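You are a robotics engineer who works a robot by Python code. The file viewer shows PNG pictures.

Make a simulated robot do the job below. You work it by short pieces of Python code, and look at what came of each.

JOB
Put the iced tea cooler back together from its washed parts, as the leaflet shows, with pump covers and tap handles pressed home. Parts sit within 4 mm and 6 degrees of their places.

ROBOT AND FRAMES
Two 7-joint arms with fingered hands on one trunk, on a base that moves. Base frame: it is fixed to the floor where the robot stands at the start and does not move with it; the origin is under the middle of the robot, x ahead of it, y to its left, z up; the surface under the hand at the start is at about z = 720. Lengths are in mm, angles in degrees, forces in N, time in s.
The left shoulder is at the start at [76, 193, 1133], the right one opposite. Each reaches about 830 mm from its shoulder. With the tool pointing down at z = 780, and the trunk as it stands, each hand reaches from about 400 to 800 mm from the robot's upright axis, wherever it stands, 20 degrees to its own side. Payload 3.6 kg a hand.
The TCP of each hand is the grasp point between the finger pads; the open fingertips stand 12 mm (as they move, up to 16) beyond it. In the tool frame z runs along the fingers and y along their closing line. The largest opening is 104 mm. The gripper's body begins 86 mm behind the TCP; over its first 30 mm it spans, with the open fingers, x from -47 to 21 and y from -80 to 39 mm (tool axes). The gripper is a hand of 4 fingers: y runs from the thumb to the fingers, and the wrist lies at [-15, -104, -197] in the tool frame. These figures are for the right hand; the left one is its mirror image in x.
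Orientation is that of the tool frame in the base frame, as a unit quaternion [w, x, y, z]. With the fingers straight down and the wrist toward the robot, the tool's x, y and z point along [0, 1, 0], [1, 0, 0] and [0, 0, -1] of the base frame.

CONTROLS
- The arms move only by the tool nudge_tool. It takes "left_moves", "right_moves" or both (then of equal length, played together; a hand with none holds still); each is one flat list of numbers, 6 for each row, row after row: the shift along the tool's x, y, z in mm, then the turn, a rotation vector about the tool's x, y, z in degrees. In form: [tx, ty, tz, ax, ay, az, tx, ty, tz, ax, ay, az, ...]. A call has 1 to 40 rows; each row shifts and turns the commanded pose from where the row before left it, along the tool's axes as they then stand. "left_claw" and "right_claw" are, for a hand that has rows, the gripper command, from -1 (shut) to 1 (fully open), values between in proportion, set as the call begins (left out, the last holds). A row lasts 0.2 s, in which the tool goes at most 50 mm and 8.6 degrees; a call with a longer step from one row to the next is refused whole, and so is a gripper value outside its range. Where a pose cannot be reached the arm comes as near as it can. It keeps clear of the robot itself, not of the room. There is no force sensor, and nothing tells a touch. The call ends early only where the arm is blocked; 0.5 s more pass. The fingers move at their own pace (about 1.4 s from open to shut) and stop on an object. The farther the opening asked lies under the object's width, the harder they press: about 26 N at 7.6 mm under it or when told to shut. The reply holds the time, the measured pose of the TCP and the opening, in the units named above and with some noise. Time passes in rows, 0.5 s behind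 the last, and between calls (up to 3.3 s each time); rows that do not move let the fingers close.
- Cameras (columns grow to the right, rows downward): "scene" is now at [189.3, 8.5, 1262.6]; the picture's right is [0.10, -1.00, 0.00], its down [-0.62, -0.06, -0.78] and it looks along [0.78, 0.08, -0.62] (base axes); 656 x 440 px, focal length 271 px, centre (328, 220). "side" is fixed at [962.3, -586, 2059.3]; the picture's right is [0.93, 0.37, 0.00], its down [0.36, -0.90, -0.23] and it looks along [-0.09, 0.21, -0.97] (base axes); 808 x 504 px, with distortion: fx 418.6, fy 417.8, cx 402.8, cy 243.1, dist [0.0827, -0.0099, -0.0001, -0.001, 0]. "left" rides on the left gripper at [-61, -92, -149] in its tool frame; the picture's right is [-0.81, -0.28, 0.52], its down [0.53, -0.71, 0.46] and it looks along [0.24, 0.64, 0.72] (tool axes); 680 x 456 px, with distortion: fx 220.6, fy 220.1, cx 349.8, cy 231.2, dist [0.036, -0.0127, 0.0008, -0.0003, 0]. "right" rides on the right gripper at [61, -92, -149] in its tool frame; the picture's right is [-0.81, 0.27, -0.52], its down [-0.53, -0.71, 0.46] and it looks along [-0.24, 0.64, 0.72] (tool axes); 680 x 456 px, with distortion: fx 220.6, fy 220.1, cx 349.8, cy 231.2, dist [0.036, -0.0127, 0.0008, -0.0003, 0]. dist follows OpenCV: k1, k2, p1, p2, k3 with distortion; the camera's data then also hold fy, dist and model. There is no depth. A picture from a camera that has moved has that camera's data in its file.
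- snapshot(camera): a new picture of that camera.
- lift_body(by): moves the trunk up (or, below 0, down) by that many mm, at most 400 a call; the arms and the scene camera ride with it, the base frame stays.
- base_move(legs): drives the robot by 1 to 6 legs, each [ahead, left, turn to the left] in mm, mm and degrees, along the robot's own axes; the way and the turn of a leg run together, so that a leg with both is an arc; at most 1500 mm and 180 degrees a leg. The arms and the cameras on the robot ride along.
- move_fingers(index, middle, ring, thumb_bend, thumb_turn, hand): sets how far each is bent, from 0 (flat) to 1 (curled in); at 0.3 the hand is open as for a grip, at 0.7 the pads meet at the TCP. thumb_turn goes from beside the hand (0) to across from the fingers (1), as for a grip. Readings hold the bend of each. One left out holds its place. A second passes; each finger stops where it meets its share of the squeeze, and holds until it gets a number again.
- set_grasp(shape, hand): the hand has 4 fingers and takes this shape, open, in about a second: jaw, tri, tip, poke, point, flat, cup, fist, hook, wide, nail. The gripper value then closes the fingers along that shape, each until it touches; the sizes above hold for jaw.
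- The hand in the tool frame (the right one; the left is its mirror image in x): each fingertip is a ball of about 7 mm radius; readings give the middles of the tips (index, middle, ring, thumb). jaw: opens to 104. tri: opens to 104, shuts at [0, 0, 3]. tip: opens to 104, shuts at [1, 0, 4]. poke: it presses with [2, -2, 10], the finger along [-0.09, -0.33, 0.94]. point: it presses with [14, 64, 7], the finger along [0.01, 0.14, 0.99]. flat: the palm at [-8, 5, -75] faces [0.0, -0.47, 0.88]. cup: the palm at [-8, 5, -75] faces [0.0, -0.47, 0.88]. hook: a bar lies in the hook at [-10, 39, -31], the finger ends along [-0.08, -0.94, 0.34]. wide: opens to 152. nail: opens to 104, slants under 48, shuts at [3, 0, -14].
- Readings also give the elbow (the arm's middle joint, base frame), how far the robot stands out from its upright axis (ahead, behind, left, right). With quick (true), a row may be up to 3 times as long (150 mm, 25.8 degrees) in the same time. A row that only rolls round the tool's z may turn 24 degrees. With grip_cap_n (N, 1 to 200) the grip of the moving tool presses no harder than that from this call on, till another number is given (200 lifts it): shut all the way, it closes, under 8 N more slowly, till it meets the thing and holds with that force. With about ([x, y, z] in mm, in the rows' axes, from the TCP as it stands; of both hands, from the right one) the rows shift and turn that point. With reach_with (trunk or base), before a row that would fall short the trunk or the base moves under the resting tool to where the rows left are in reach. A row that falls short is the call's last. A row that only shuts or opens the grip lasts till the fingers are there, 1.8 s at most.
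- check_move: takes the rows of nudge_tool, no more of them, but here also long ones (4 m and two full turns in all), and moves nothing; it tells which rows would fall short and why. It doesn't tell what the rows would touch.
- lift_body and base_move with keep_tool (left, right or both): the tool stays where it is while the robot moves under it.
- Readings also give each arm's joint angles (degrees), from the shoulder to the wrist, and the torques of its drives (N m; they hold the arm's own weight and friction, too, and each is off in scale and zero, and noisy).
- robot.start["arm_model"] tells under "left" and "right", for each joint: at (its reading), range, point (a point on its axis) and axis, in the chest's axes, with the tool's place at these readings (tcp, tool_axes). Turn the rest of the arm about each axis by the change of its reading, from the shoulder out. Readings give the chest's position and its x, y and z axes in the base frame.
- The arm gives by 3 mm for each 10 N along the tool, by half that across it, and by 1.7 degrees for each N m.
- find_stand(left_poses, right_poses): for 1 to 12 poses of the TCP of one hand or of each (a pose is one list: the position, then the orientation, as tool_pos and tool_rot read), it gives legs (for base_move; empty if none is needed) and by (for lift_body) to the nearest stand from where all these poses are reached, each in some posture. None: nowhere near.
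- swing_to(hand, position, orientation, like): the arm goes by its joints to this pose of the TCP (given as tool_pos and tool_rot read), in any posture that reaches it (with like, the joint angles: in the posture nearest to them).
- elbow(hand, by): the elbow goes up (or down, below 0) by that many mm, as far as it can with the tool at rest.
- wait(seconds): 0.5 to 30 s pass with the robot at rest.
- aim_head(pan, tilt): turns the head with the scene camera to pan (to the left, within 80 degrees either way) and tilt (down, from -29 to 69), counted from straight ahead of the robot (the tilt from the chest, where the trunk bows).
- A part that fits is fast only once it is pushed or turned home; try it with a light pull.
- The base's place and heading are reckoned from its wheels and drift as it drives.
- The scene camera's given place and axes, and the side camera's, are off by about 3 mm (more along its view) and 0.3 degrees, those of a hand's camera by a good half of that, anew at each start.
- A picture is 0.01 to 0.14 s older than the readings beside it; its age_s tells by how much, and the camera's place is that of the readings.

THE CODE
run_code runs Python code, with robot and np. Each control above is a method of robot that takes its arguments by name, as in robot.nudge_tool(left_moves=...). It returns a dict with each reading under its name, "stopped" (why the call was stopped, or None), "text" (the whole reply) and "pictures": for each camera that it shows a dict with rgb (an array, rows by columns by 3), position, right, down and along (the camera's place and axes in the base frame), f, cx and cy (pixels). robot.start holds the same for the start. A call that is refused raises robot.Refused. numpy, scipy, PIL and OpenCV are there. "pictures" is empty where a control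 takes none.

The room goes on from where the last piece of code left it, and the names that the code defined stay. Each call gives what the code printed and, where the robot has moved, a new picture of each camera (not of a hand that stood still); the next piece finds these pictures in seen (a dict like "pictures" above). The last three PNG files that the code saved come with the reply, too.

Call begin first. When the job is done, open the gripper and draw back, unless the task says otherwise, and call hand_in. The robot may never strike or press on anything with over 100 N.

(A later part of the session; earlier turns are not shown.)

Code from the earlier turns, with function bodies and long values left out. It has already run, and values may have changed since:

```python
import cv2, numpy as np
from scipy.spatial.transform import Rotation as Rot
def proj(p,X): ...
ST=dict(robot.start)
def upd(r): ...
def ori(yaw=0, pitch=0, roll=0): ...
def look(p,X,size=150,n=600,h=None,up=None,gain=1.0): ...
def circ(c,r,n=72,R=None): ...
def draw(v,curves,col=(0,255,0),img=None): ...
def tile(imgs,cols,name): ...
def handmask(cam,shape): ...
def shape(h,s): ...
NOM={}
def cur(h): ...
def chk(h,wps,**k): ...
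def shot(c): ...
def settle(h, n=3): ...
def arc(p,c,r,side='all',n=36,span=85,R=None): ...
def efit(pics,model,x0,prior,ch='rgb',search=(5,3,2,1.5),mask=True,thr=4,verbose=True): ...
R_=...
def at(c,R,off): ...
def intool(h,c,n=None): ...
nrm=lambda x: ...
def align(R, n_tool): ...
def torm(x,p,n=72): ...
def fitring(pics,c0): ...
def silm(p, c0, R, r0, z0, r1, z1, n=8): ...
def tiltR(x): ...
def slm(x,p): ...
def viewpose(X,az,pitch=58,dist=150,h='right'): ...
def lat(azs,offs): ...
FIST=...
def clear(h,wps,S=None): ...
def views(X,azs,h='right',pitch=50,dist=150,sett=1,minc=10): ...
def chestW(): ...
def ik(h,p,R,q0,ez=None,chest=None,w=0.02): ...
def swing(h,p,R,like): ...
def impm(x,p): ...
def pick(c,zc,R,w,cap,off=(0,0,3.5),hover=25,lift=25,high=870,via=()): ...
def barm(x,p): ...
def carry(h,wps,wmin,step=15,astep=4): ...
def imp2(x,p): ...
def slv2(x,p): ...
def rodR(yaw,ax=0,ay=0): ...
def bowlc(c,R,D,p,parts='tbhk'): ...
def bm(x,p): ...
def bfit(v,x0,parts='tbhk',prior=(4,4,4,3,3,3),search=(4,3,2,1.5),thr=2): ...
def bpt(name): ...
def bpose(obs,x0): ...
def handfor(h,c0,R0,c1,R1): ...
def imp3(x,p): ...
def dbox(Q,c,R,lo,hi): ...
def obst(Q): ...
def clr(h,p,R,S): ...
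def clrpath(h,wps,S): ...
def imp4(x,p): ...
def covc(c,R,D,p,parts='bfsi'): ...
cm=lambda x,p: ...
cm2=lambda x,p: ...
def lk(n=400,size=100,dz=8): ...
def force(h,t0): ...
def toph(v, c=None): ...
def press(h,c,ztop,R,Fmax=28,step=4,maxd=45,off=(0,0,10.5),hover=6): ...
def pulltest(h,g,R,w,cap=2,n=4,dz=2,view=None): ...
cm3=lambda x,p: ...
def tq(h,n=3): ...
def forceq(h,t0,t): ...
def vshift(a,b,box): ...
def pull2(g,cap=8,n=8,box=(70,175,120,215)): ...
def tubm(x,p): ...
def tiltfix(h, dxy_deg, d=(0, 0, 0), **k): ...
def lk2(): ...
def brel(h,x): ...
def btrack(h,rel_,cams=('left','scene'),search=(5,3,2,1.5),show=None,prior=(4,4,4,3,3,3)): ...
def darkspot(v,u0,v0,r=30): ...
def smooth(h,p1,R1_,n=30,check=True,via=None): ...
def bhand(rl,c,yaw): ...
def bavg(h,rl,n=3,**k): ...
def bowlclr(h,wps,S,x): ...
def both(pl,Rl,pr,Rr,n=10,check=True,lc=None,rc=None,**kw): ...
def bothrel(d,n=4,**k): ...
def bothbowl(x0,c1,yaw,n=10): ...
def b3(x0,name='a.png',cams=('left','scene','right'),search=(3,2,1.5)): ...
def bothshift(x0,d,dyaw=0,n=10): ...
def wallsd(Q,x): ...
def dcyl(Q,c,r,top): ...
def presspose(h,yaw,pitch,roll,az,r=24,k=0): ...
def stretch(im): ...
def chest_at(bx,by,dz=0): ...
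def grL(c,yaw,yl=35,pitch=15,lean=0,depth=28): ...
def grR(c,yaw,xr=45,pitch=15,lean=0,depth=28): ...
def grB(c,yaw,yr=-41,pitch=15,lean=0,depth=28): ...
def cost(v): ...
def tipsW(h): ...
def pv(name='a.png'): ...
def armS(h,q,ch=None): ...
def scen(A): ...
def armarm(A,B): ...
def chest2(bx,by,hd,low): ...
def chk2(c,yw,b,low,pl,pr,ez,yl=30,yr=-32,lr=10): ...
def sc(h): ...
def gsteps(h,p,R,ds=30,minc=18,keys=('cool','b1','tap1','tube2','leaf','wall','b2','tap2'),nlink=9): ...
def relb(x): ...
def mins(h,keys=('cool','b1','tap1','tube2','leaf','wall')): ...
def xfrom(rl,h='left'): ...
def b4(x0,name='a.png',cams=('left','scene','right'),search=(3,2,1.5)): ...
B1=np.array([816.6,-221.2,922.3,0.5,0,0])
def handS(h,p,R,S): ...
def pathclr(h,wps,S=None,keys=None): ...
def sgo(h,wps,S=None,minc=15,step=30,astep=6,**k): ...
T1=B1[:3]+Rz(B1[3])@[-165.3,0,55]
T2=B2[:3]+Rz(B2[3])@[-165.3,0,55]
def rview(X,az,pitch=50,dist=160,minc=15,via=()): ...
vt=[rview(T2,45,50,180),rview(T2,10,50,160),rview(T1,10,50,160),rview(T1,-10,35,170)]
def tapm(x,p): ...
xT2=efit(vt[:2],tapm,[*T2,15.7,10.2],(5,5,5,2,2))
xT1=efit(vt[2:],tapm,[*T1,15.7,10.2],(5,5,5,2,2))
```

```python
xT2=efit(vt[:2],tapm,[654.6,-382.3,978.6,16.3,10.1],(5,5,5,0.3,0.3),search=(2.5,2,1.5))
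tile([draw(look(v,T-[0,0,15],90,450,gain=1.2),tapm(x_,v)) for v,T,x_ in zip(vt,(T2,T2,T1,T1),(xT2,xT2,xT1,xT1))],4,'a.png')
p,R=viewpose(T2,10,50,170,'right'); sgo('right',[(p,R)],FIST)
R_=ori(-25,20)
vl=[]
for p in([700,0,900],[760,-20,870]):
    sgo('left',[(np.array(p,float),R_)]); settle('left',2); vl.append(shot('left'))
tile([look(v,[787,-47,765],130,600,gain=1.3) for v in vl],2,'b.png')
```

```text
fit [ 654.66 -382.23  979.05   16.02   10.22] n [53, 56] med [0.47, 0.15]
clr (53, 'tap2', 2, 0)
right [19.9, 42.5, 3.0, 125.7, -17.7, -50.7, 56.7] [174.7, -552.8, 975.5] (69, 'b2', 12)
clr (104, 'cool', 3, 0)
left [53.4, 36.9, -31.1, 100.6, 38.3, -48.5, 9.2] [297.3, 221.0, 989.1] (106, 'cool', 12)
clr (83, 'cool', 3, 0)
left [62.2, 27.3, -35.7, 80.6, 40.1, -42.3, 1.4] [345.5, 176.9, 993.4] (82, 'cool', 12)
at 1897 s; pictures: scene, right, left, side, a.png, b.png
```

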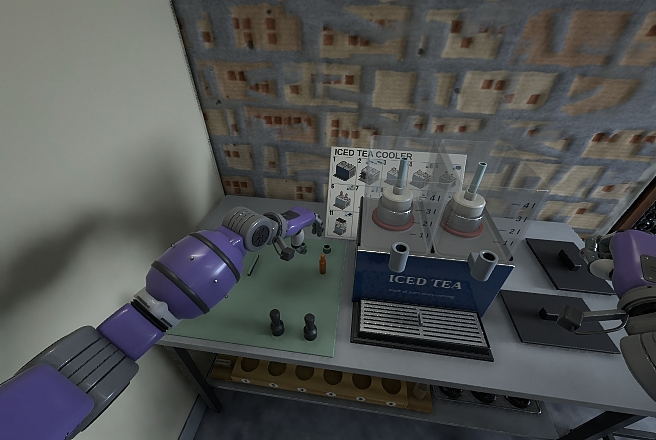

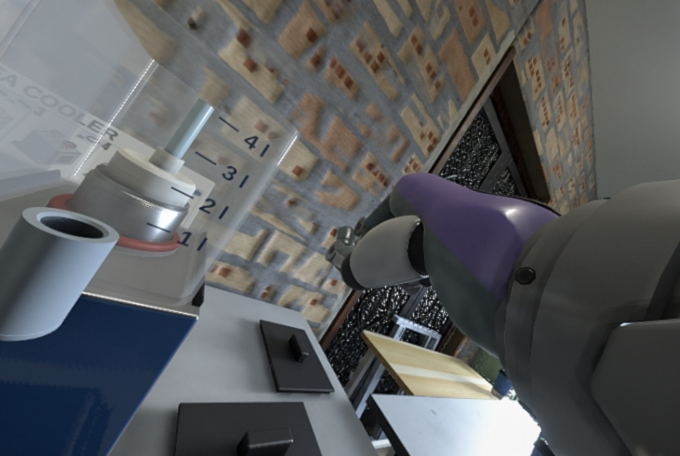

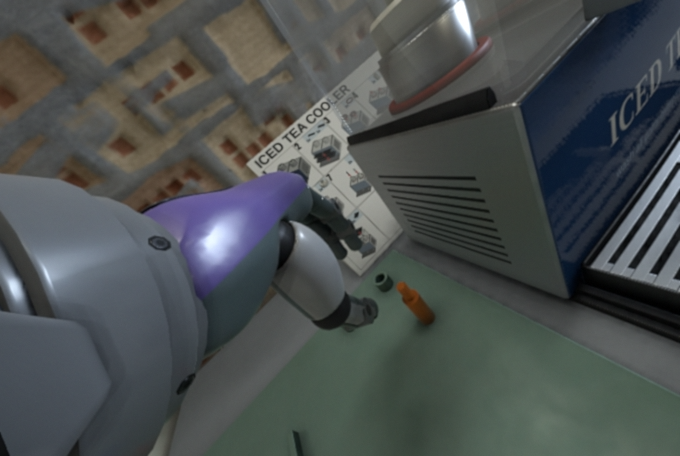

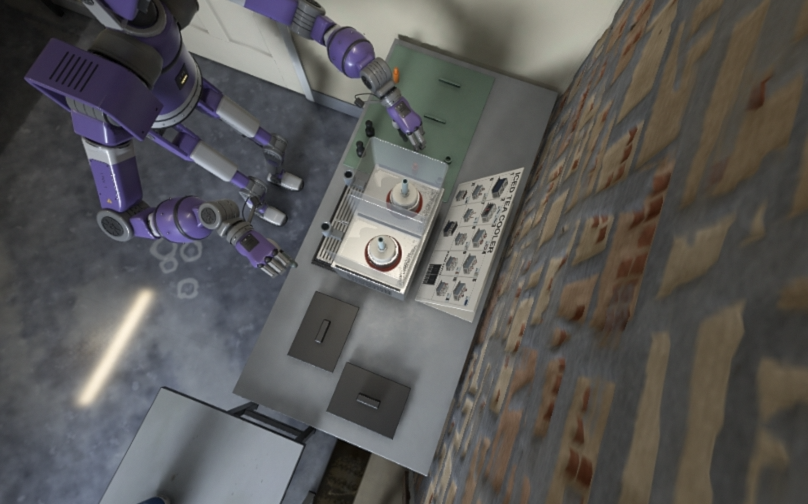

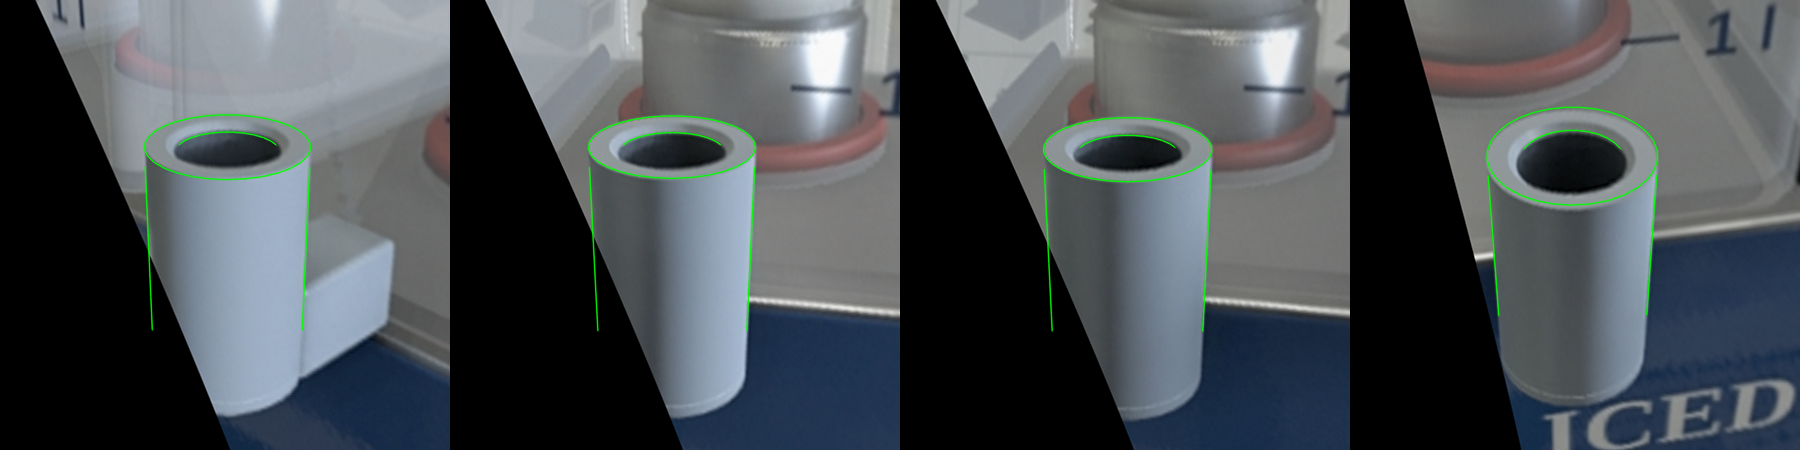

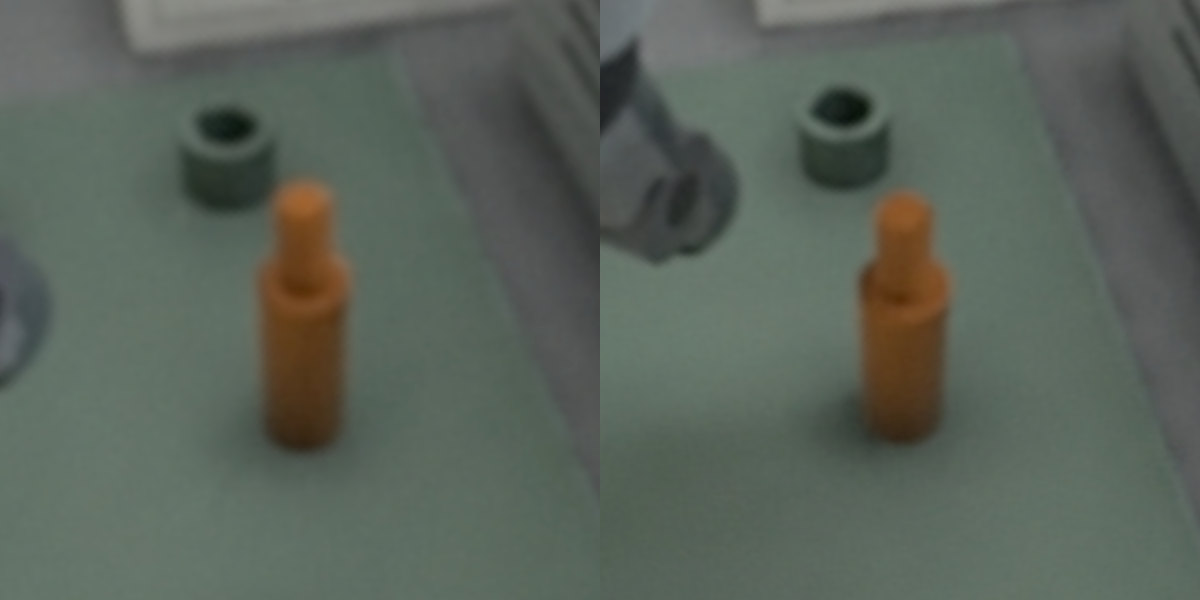

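```python
TAP=[np.array([654.0,-222.5,978.3]),np.array([654.7,-382.2,978.8])]
for p,R in(([790,-10,850],ori(-70,20)),([775,-42,835],ori(-10,15))):
    sgo('left',[(np.array(p,float),R)]); settle('left',2); vl.append(shot('left'))
def valc(c,R,D,p):
    rb,hb,rs,H=D
    return silm(p,c,R,rb,4,rb,hb-3,n=12)+silm(p,c,R,rs,hb+12,rs,H-2,n=6)+[arc(p,c,rb,'near',n=8,span=60,R=R),arc(p,c+R[:,2]*H,rs-0.3,'far',n=8,span=70,R=R)]
valm=lambda x,p: valc(np.array([x[0],x[1],725.5]),np.eye(3),x[2:6],p)
xv=efit(vl,valm,[786,-48,9,47,5.5,72],(6,6,2,0.1,2,6))
tile([draw(look(v,[xv[0],xv[1],765],110,450,gain=1.3),valm(xv,v)+[circ(np.array([xv[0],xv[1],725.5+47]),xv[2],n=20)]) for v in vl],4,'a.png')
```

```text
clr (78, 'cool', 3, 0)
left hand would fall short: row 3 (row 3: the arm is stretched; short by 8.0 mm and 9.0 degrees; the last pose is in reach with the trunk moved by -100.0 mm; with reach_with the robot looks for a place from which the rows are in reach)
left fingertips at the last pose, as now bent (base frame): [[790.0, -29.0, 857.0], [806.0, -23.0, 857.0], [802.0, 33.0, 900.0], [779.0, 26.0, 838.0]]
Traceback (most recent call last):
  File "code244", line 3, in <module>
    sgo('left',[(np.array(p,float),R)]); settle('left',2); vl.append(shot('left'))
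    ~~~^^^^^^^^^^^^^^^^^^^^^^^^^^^^^^^^
  File "code237", line 19, in sgo
    go(h,*wps[-1],via=wps[:-1],step=step,astep=astep,quiet=True,**k)
    ~~^^^^^^^^^^^^^^^^^^^^^^^^^^^^^^^^^^^^^^^^^^^^^^^^^^^^^^^^^^^^^^
  File "code27", line 48, in go
    print(t); raise RuntimeError('short')
              ^^^^^^^^^^^^^^^^^^^^^^^^^^^
RuntimeError: short
at 1897 s; pictures: scene, side
```

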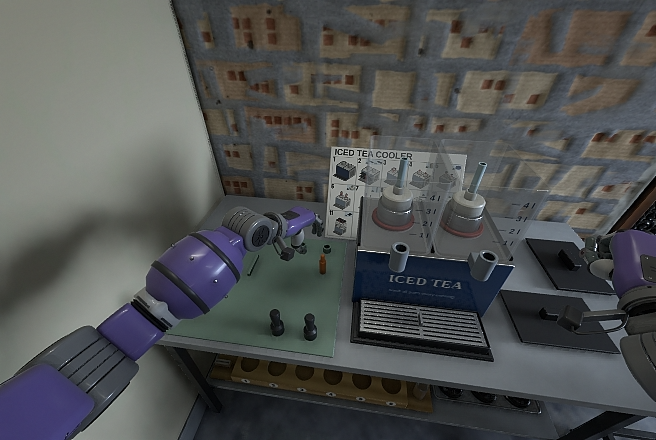

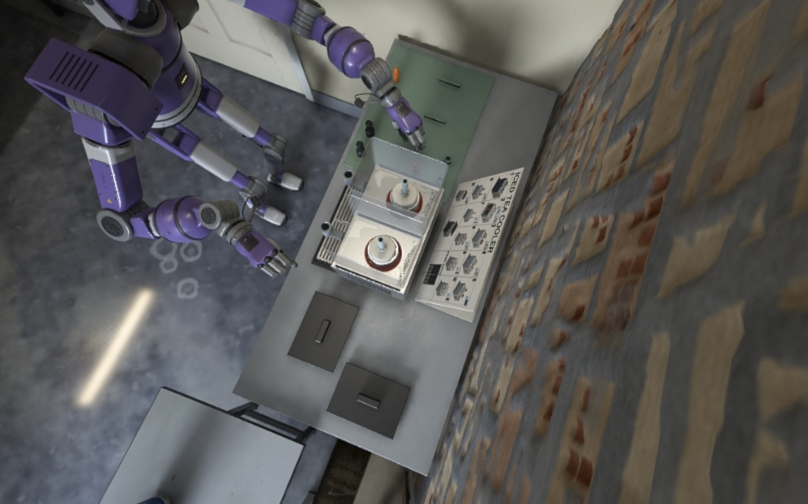

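```python
for p,R in(([765,0,850],ori(-48,22)),([775,-42,838],ori(-15,15))):
    sgo('left',[(np.array(p,float),R)]); settle('left',2); vl.append(shot('left'))
def valc(c,R,D,p):
    rb,hb,rs,H=D
    return silm(p,c,R,rb,4,rb,hb-3,n=12)+silm(p,c,R,rs,hb+12,rs,H-2,n=6)+[arc(p,c,rb,'near',n=8,span=60,R=R),arc(p,c+R[:,2]*H,rs-0.3,'far',n=8,span=70,R=R)]
valm=lambda x,p: valc(np.array([x[0],x[1],725.5]),np.eye(3),x[2:6],p)
xv=efit(vl,valm,[786,-48,9,47,5.5,72],(6,6,2,0.1,2,6))
tile([draw(look(v,[xv[0],xv[1],765],110,450,gain=1.3),valm(xv,v)+[circ(np.array([xv[0],xv[1],725.5+47]),xv[2],n=20)]) for v in vl],4,'a.png')
```

```text
clr (84, 'cool', 3, 0)
left [70.2, 27.4, -36.4, 57.0, 89.0, -46.5, -56.8] [371.7, 174.2, 1023.6] (94, 'cool', 12)
clr (66, 'cool', 3, 0)
left [64.8, 19.3, -38.9, 72.9, 22.9, -46.1, 18.0] [364.4, 134.2, 988.6] (64, 'cool', 12)
fit [786.2  -47.45   9.5   47.     5.61  67.91] n [52, 51, 52, 52] med [0.12, 0.16, 0.35, 0.21]
at 1904 s; pictures: scene, left, side, a.png
```

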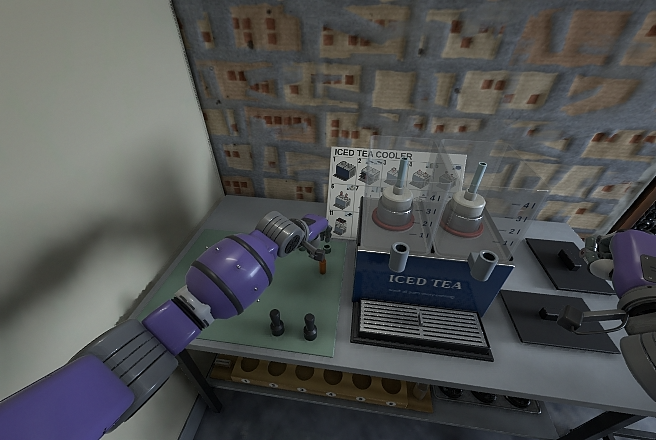

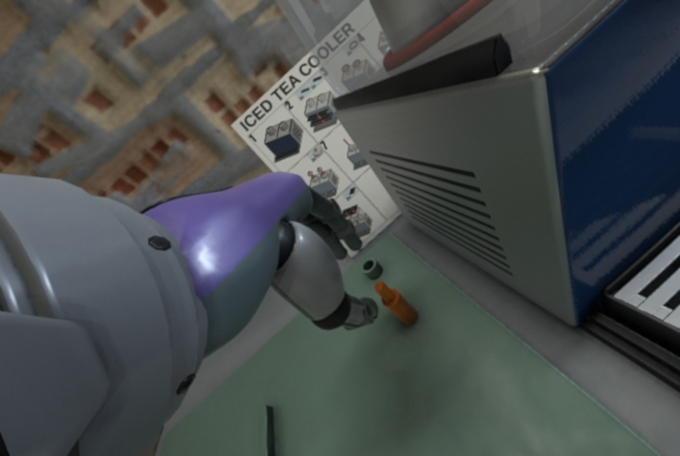

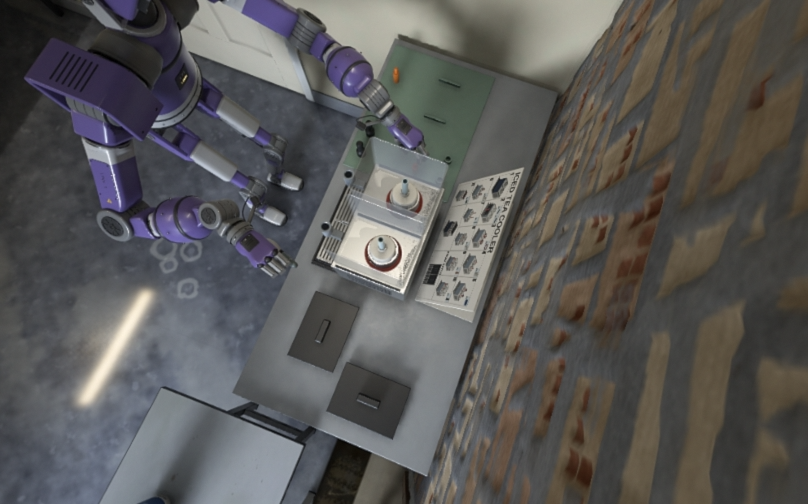

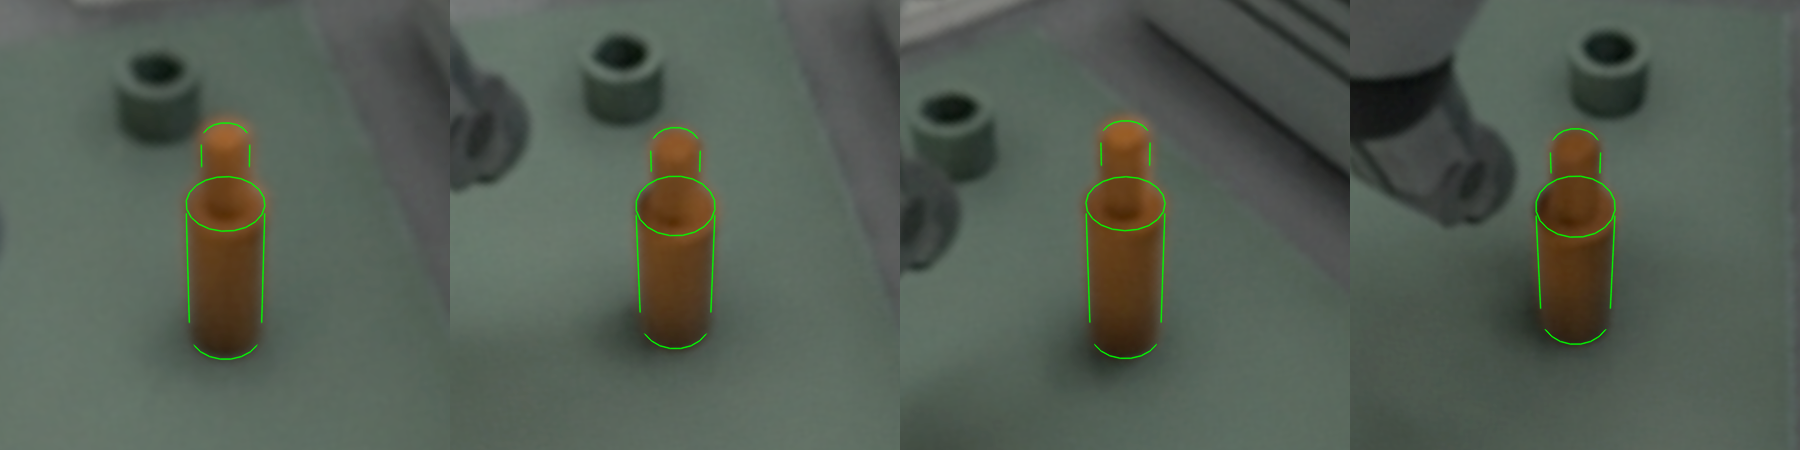

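```python
VD=np.array([9.3,46.5,5.5,68.]); Rv=ori(-15,12)
ims=pick(xv[:2],784.3,Rv,30,6,off=(0.3,1.5,3.5),hover=25,lift=25,high=838)
tile([look(v,[xv[0],xv[1],780],120,450,gain=1.3) for v in ims],4,'a.png')
```

```text
[[-9.0, 21.8, 4.0], [8.3, 22.8, 4.1], [24.3, -7.1, -54.7], [-0.5, -23.5, 3.8]] [372.3, 115.4, 995.0]
go left est [784.01 -47.18 787.41] meas-est [-0.54  0.63  1.38] [-0.15 -0.08 -0.05] w 27.0
5.5 [[-8.2, 7.3, 3.0], [9.2, 9.5, 4.5], [25.5, -5.2, -64.4], [-1.4, -10.8, 2.8]] (array([-0.25,  0.23,  1.38]), array([-0.15, -0.08, -0.05]))
go left est [784.07 -47.49 812.01] meas-est [ 0.17 -0.77 -1.02] [-0.15 -0.07  0.09] w 6.6
6.6 [[-8.2, 7.3, 3.0], [9.2, 9.5, 4.5], [25.5, -5.2, -64.4], [0.2, -10.3, 2.6]]
at 1913 s; pictures: scene, left, side, a.png
```

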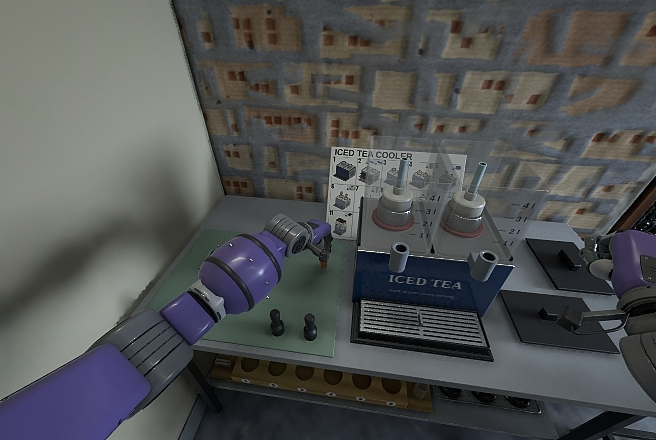

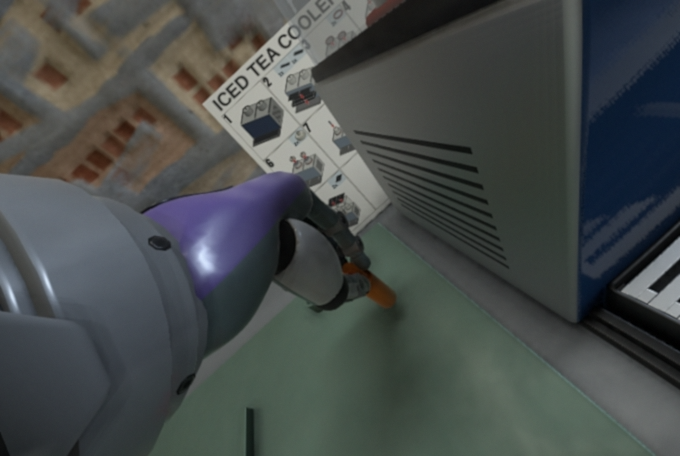

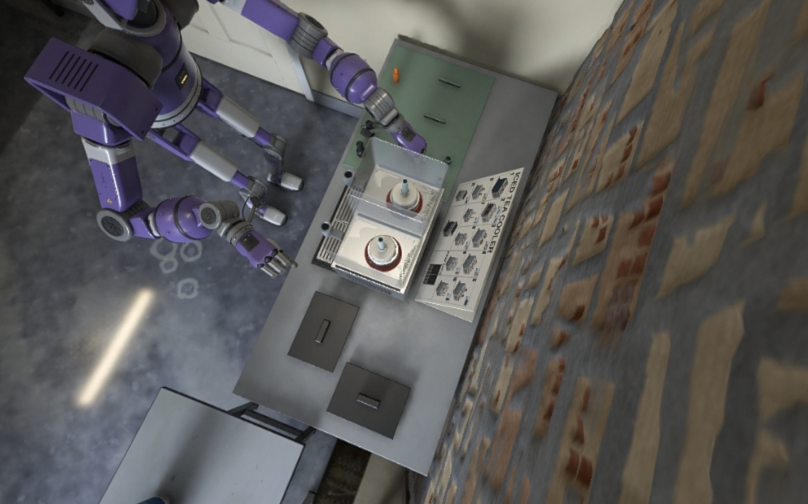

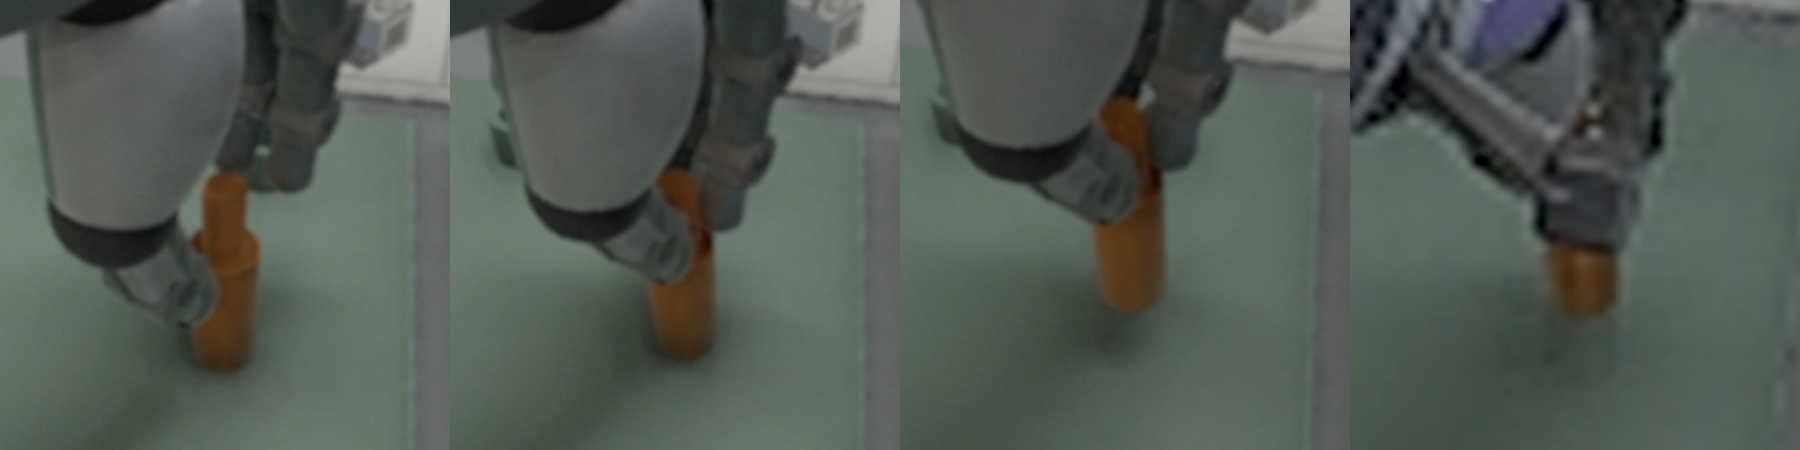

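```python
a=shot('left'); upd(robot.wait(seconds=3)); b=shot('left'); print(ST['left_gripper_width'],ST['left_fingertips'])
tile([look(v,[xv[0],xv[1],795],100,450,gain=1.3) for v in (a,b)],2,'a.png')
wps=[(np.array([770,-30,900.]),Rv),(np.array([680,-20,1000.]),Rv),(np.array([610,-90,1060.]),ori(-10,12)),(np.array([605,-200,1065.]),ori(-10,12))]
print(pathclr('left',wps)); print(chk('left',wps))
```

```text
4.6 [[-9.2, 6.2, 3.5], [9.2, 9.5, 4.5], [24.8, -4.1, -65.8], [-0.1, -10.1, 3.6]]
(31, 'b1', 4, 3)
every row is in reach
left fingertips at the last pose, as now bent (base frame): [[610.0, -203.0, 1064.0], [617.0, -186.0, 1064.0], [592.0, -166.0, 1130.0], [596.0, -192.0, 1061.0]]
at 1916 s; pictures: scene, side, a.png
```

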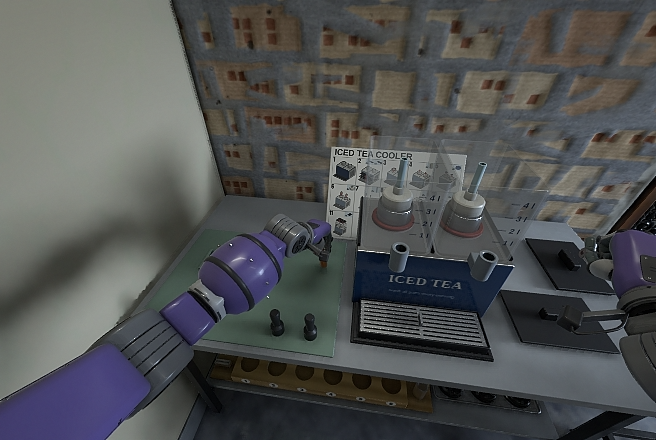

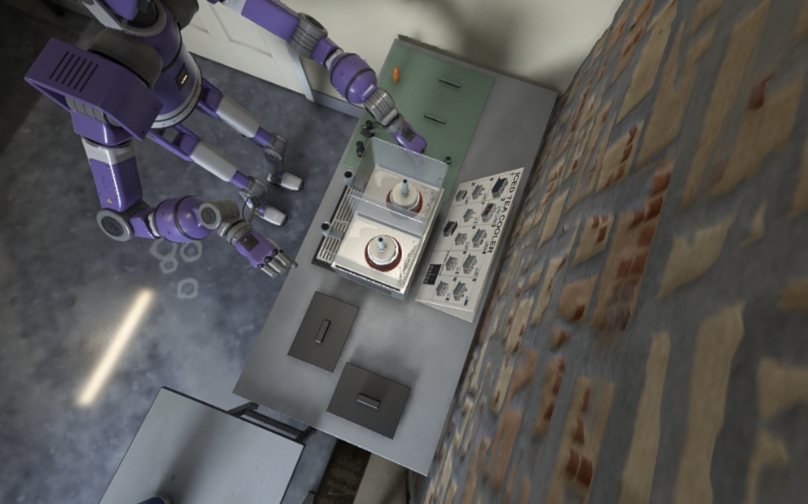

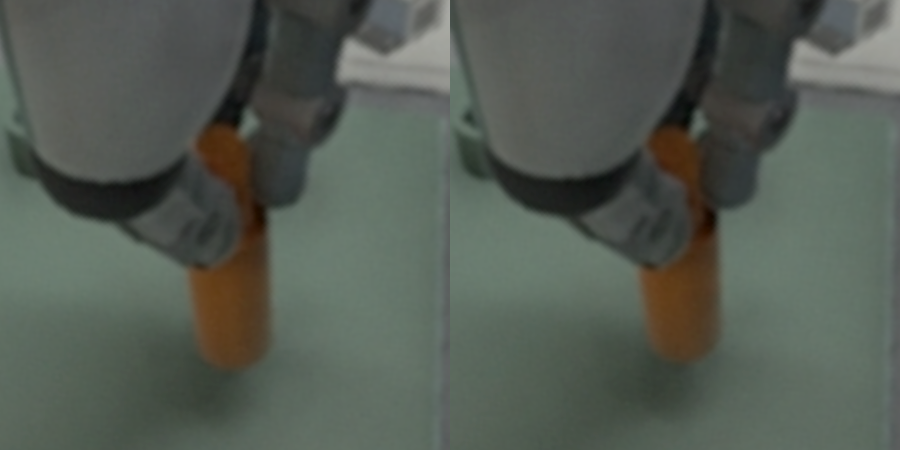

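```python
im=carry('left',wps,2.5,step=18)
print(ST['left_joint angles'],ST['left_elbow'])
Xv=cur('left')[0]+[8,0,-35]
for az,pt,ds in((30,60,170),(55,60,190),(80,60,190)):
    p,R=viewpose(Xv,az,pt,ds,'right'); d=scen(handS('right',p,R,FIST)); q,e,el=ik('right',p,R,np.array(ST['right_joint angles']))
    print(az,min((v[0],k,v[1]) for k,v in d.items()),e,np.round(q),armarm(armS('left',ST['left_joint angles']),armS('right',q)))
```

```text
[770.17 -30.87 900.97] 5.6 [[-9.2, 6.2, 3.5], [9.2, 9.5, 4.5], [0.9, -10.0, 2.9]]
[679.06 -19.21 999.76] 5.4 [[-9.2, 6.2, 3.5], [9.2, 9.5, 4.5], [-1.2, -10.1, 3.5]]
[ 610.92  -89.94 1059.32] 5.3 [[-9.2, 6.2, 3.5], [9.2, 9.5, 4.5], [-1.2, -10.1, 3.5]]
[ 605.31 -200.17 1065.  ] 5.1 [[-9.2, 6.2, 3.5], [9.2, 9.5, 4.5], [0.6, -9.3, 2.2]]
[87.4, 11.0, -56.1, 115.4, 23.0, -106.2, 57.1] [436.3, 84.3, 1077.8]
30 (45, 'b2', 0) 0.0 [ 32.  34. -16. 134. -22. -45.  50.] (78, (19, 25))
55 (-1, 'b2', 1) 0.0 [ 47.  55. -26. 116.   0. -13.  58.] (91, (14, 12))
80 (-22, 'b2', 3) 0.0 [ 71.  48. -44.  85. -28.  26.  93.] (88, (12, 12))
at 1923 s; pictures: scene, left, side
```

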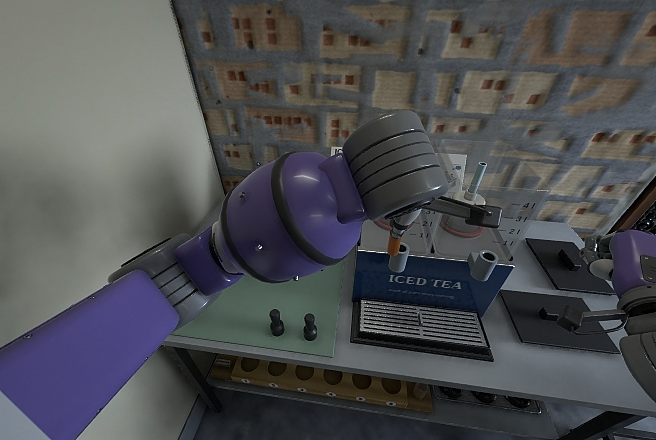

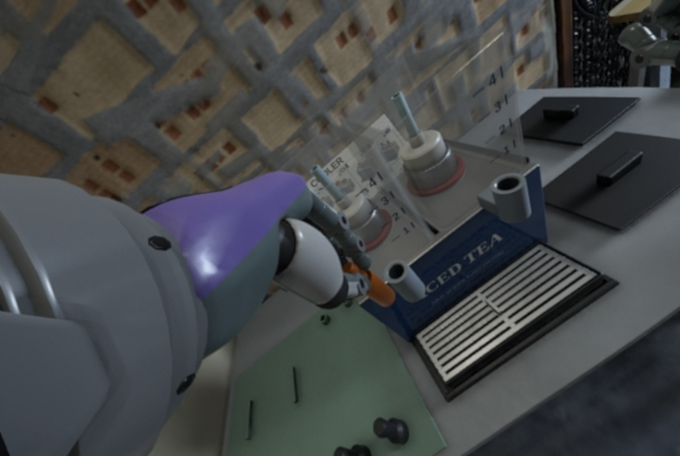

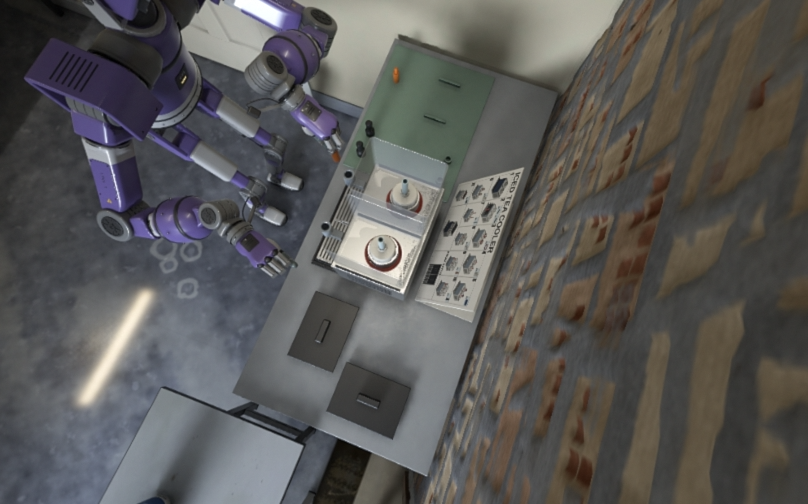

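```python
print(NOM['right'][0],NOM['right'][1] if len(NOM['right'])>1 else None)
r_=shot('right'); print({k:v for k,v in r_.items() if k!='rgb'})
```

```text
[  61.45  -91.7  -149.35] [[-0.81 -0.53 -0.24]
 [ 0.28 -0.71  0.64]
 [-0.52  0.46  0.72]]
{'position': array([ 498.32, -410.79, 1044.78]), 'right': array([-0.49, -0.68,  0.54]), 'down': array([-0.29, -0.46, -0.84]), 'along': array([ 0.82, -0.57,  0.03]), 'f': 220.6, 'cx': 349.8, 'cy': 231.2, 'fy': 220.1, 'dist': array([ 0.04, -0.01,  0.  , -0.  ,  0.  ]), 'model': 'radial', 'age_s': 0.029, 'tool': (array([ 639.45, -529.47, 1019.96]), array([[ 0.36,  0.6 ,  0.71],
       [ 0.93, -0.23, -0.28],
       [-0.  ,  0.77, -0.64]])), 'cam': 'right', 'corr': True}
at 1923 s; pictures: none, as the robot has not moved
```

```python
RP=shot('right'); HM=handmask('right',(456,680,3))
def fakecam(p,R):
    v=dict(RP); v['position']=p+R@NOM['right'][0]; v['right'],v['down'],v['along']=(R@NOM['right'][1]).T; return v
def visible(p,R,Xs):
    v=fakecam(p,R); Y=np.array(Xs)-v['position']
    if ((Y@v['along'])/np.linalg.norm(Y,axis=1)).min()<0.5: return False
    uv=proj(v,Xs)
    if (uv[:,0]<12).any() or (uv[:,0]>668).any() or (uv[:,1]<12).any() or (uv[:,1]>444).any(): return False
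    return bool((HM[uv[:,1].astype(int),uv[:,0].astype(int)]>0).all())
def findview(X,az,el,dist,ext=(-40,50),minc=25,left=None,top=3):
    X=np.array(X,float); dvec=np.array([np.cos(np.radians(el))*np.cos(np.radians(az)),np.cos(np.radians(el))*np.sin(np.radians(az)),-np.sin(np.radians(el))])
    c=X-dvec*dist; s=np.array([-dvec[1],dvec[0],0]); Xs=[X+[0,0,e]+s*k for e in ext for k in(-20,20)]
    q0=np.array(ST['right_joint angles']); LA=armS('left',ST['left_joint angles']) if left is None else left; out=[]
    for yaw in range(az-70,az+41,10):
      for pitch in(20,35,50,65,80):
        for roll in(-40,-20,0,20,40):
            R=ori(yaw,pitch,roll); p=c-R@NOM['right'][0]
            if not visible(p,R,Xs): continue
            Hs=handS('right',p,R,FIST); cl=min(v[0] for v in scen(Hs).values())
            if cl<minc or armarm(LA,Hs)[0]<35: continue
            out.append((np.degrees(Rot.from_matrix(cur('right')[1].T@R).magnitude()),yaw,pitch,roll,cl,p,R))
    out.sort(key=lambda t:t[0]); res=[]
    for o in out[:14]:
        q,e,el_=ik('right',o[5],o[6],q0)
        if e<0.5 and q[3]<138 and q[1]>-15 and abs(q[5])<105:
            res.append((o[5],o[6])); print(az,el,dist,o[1:5],np.round(o[5]),np.round(q))
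            if len(res)>=top: break
    if not res: print(az,el,dist,'none',len(out))
    return res
Xt=TAP[0]+[0,0,15]
for az,el,ds in((60,20,200),(60,20,260),(75,20,260),(75,20,320),(10,20,170)):
    findview(Xt,az,el,ds,ext=(-30,60))
```

```text
60 20 200 none 0
60 20 260 (70, 65, -20, 26) [ 684. -333. 1115.] [ 56.  55. -27.  95. -22.  33.  82.]
60 20 260 (90, 65, -40, 41) [ 675. -327. 1134.] [ 55.  53. -23.  96. -22.  37.  75.]
60 20 260 (90, 50, -40, 29) [ 675. -318. 1104.] [ 62.  58. -33.  98. -34.  35.  81.]
75 20 260 none 0
75 20 320 (95, 65, -40, 27) [ 709. -394. 1154.] [ 69.  50. -24.  71. -25.  59.  80.]
75 20 320 (105, 65, -40, 34) [ 687. -373. 1154.] [ 72.  47. -25.  68. -25.  70.  83.]
75 20 320 (95, 65, -20, 28) [ 672. -357. 1135.] [ 75.  46. -29.  65. -27.  76.  91.]
10 20 170 (-10, 50, 0, 29) [ 657. -341. 1026.] [ 34.  24. -21. 129. -28. -60.  46.]
10 20 170 (0, 50, -20, 37) [ 647. -359. 1045.] [ 37.  25. -24. 131. -34. -68.  35.]
10 20 170 (-30, 50, 20, 37) [ 651. -347. 1018.] [ 29.  18. -17. 129. -36. -55.  57.]
at 1923 s; pictures: none, as the robot has not moved
```

```python
VA=findview(Xt,10,20,170,ext=(-30,60))[1]; VB=findview(Xt,60,20,260,ext=(-30,60))[1]
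def rgo(V,via=()):
    wps=list(via)+[V]
    # hand-to-other-arm check
    LA=armS('left',ST['left_joint angles']); m=min(armarm(LA,handS('right',p,R,FIST))[0] for p,R in wps); print('arms',m,end=' ')
    if m<25: raise RuntimeError('arms close')
    sgo('right',wps,FIST); settle('right',2); return shot('right')
va=rgo(VA); vb=rgo(VB,via=[(np.array([630,-345,1100.]),ori(45,58,-30))])
pl,Rl=cur('left'); c0=pl+Rl@[0.3,1.5,3.5+58]
tile([look(v,pl+[5,0,-15],170,700,gain=1.3) for v in (va,vb)],2,'a.png'); print(c0)
```

```text
10 20 170 (-10, 50, 0, 29) [ 657. -341. 1026.] [ 34.  24. -21. 129. -28. -60.  46.]
10 20 170 (0, 50, -20, 37) [ 647. -359. 1045.] [ 37.  25. -24. 131. -34. -68.  35.]
10 20 170 (-30, 50, 20, 37) [ 651. -347. 1018.] [ 29.  18. -17. 129. -36. -55.  57.]
60 20 260 (70, 65, -20, 26) [ 684. -333. 1115.] [ 56.  55. -27.  95. -22.  33.  82.]
60 20 260 (90, 65, -40, 41) [ 675. -327. 1134.] [ 55.  53. -23.  96. -22.  37.  75.]
60 20 260 (90, 50, -40, 29) [ 675. -318. 1104.] [ 62.  58. -33.  98. -34.  35.  81.]
arms 45 clr (37, 'b2', 0, 0)
!! deviation [ 0.14 -3.34 -2.79] [ 0.04 -0.23  0.12]
right [38.0, 28.2, -25.8, 131.4, -34.1, -68.7, 39.1] [255.3, -475.0, 937.9] (12, 'b2', 9)
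arms 85 clr (41, 'b2', 0, 0)
right [62.0, 60.1, -36.3, 95.5, -3.9, 35.5, 62.1] [290.6, -603.4, 1084.2] (13, 'b2', 11)
[ 619.43 -202.27 1005.17]
at 1933 s; pictures: scene, right, side, a.png
```

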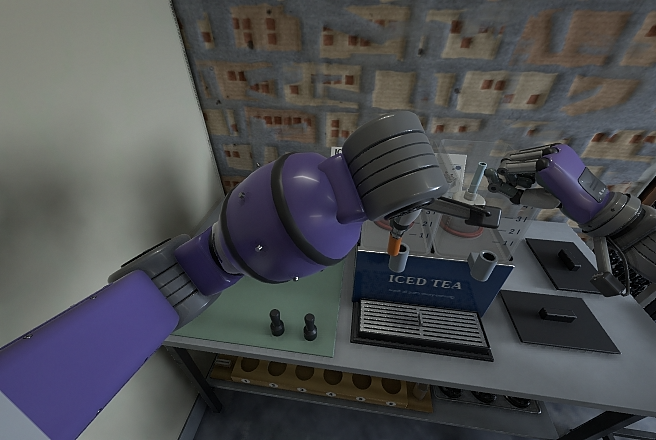

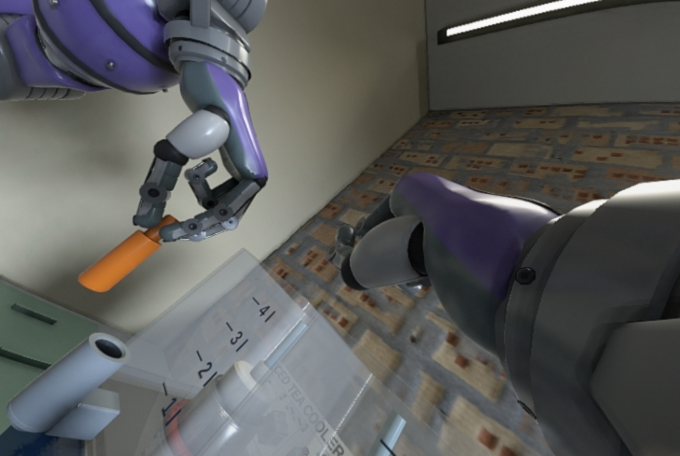

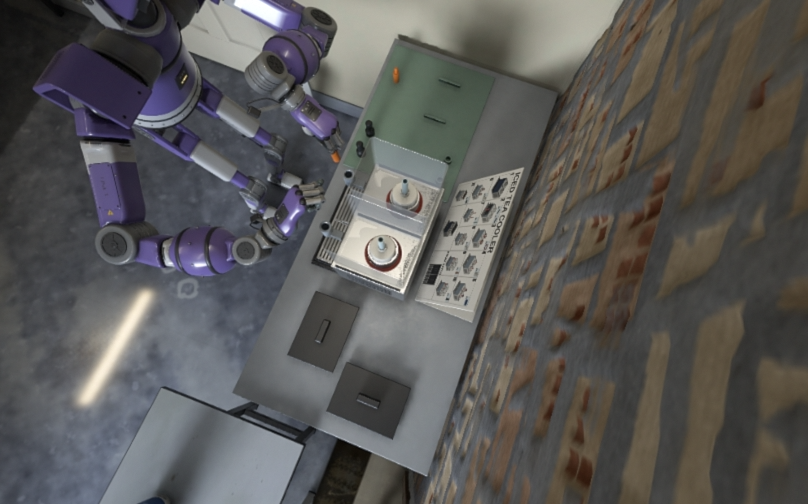

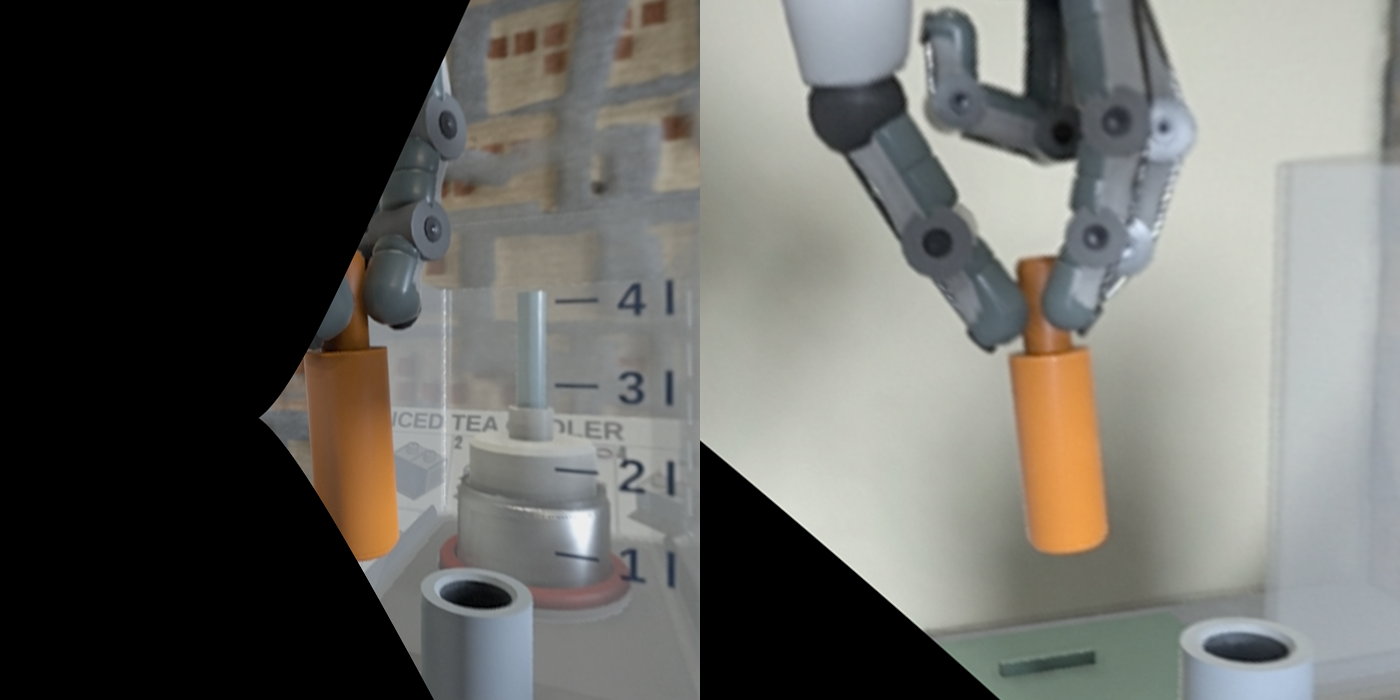

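```python
def valc2(c,R,D,p):
    rb,hb,rs,H=D
    return silm(p,c,R,rb,4,rb,hb-8,n=14)+[arc(p,c+R[:,2]*0.5,rb-0.5,'near',n=8,span=50,R=R)]+([arc(p,c+R[:,2]*hb,rb,'near',n=8,span=50,R=R)] if p['cam']=='right' else [])
vm=lambda x,p: valc2(np.array(x[:3]),tiltR(x),[x[3],x[4],5.5,70],p)
vl_=shot('left')
xh=efit([va,vb],vm,[613,-202,1005,9.4,49,-2,-4],(5,5,5,1,4,5,5))
tp=efit([va,vb],tapm,[*TAP[0],16.1,10.2],(4,4,4,0.2,0.2),search=(3,2,1.5))
xw,m=bfit([va,vb]+vt[2:],B1+[2,0,1,0,0,0],parts='tbk',prior=(3,3,2,1,0.1,0.1),search=(3,2,1.5))
tile([draw(look(v,[635,-210,1030],200,700,gain=1.3),vm(xh,v)+tapm(tp,v)+m(xw,v)) for v in (va,vb)],2,'a.png')
pl,Rl=cur('left'); print('in tool',Rl.T@(xh[:3]-pl),Rl.T@tiltR(xh)[:,2])
for dz in(0,70):
  for by in(-148.5,-260):
    for yaw in(5,15,25):
      for z in(1050,990):
        q,e,el=ik('left',np.array([652,-222,z]),ori(yaw,10),np.array(ST['left_joint angles']),chest=chest_at(97,by,dz)); print(dz,by,yaw,z,e,np.round(q),np.round(el))
```

```text
fit [ 615.08 -200.43 1001.55   10.02   52.99   -1.72   -5.79] n [29, 42] med [0.13, 0.28]
fit [ 653.56 -221.66  978.21   16.21   10.27] n [57, 61] med [0.12, 0.65]
fit [ 818.32 -219.63  922.7     0.87    0.1    -0.04] n [82, 55, 78, 59] med [0.43, 0.42, 0.31, 0.3]
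in tool [ 1.21 -3.63 64.12] [ 0.01  0.11 -0.99]
0 -148.5 5 1050 0.0 [  90.    2.  -59.   97.   16. -108.   65.] [ 449.   29. 1091.]
0 -148.5 5 990 0.0 [  84.    4.  -63.   97.   12. -102.   67.] [ 435.   38. 1059.]
0 -148.5 15 1050 0.0 [  91.   -2.  -60.   92.   12. -114.   71.] [ 450.    7. 1096.]
0 -148.5 15 990 0.0 [  85.   -0.  -64.   92.    8. -108.   74.] [ 436.   16. 1063.]
0 -148.5 25 1050 0.0 [ 105.   -1.  -75.   87.   30. -114.   92.] [ 466.   10. 1160.]
0 -148.5 25 990 0.0 [  86.   -4.  -64.   86.    5. -114.   80.] [ 436.   -7. 1069.]
0 -260 5 1050 0.0 [  86.   19.  -52.  111.   22. -107.   59.] [ 430.   13. 1075.]
0 -260 5 990 0.0 [  79.   21.  -56.  111.   17. -100.   62.] [ 411.   23. 1046.]
0 -260 15 1050 0.0 [  87.   16.  -54.  109.   17. -114.   66.] [ 437.   -8. 1077.]
0 -260 15 990 0.0 [  80.   18.  -57.  108.   12. -107.   69.] [ 418.    2. 1047.]
0 -260 25 1050 0.0 [ 102.   19.  -72.  105.   32. -114.   89.] [ 457.    5. 1148.]
0 -260 25 990 0.0 [  83.   14.  -60.  104.   10. -114.   77.] [ 427.  -17. 1054.]
70 -148.5 5 1050 0.0 [  83.    4.  -63.   96.   11. -101.   68.] [ 432.   39. 1124.]
70 -148.5 5 990 0.0 [ 78.   5. -67.  93.   7. -94.  70.] [ 416.   45. 1098.]
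70 -148.5 15 1050 0.0 [  84.   -0.  -64.   92.    7. -107.   74.] [ 433.   17. 1128.]
70 -148.5 15 990 0.0 [  79.    1.  -68.   89.    4. -101.   77.] [ 418.   22. 1102.]
70 -148.5 25 1050 0.0 [  85.   -4.  -65.   86.    5. -113.   81.] [ 433.   -6. 1134.]
70 -148.5 25 990 0.0 [  80.   -3.  -68.   83.    2. -106.   84.] [ 418.   -2. 1107.]
70 -260 5 1050 0.0 [ 78.  22. -56. 111.  16. -99.  62.] [ 408.   25. 1112.]
70 -260 5 990 0.0 [ 73.  23. -60. 108.  11. -91.  65.] [ 389.   30. 1089.]
70 -260 15 1050 0.0 [  79.   18.  -58.  108.   11. -106.   69.] [ 415.    3. 1112.]
70 -260 15 990 0.0 [ 74.  19. -62. 105.   7. -99.  72.] [ 396.    9. 1088.]
70 -260 25 1050 0.0 [  80.   14.  -59.  104.    8. -113.   76.] [ 421.  -19. 1114.]
70 -260 25 990 0.0 [  75.   15.  -62.  101.    4. -106.   79.] [ 403.  -14. 1089.]
at 1933 s; pictures: a.png
```

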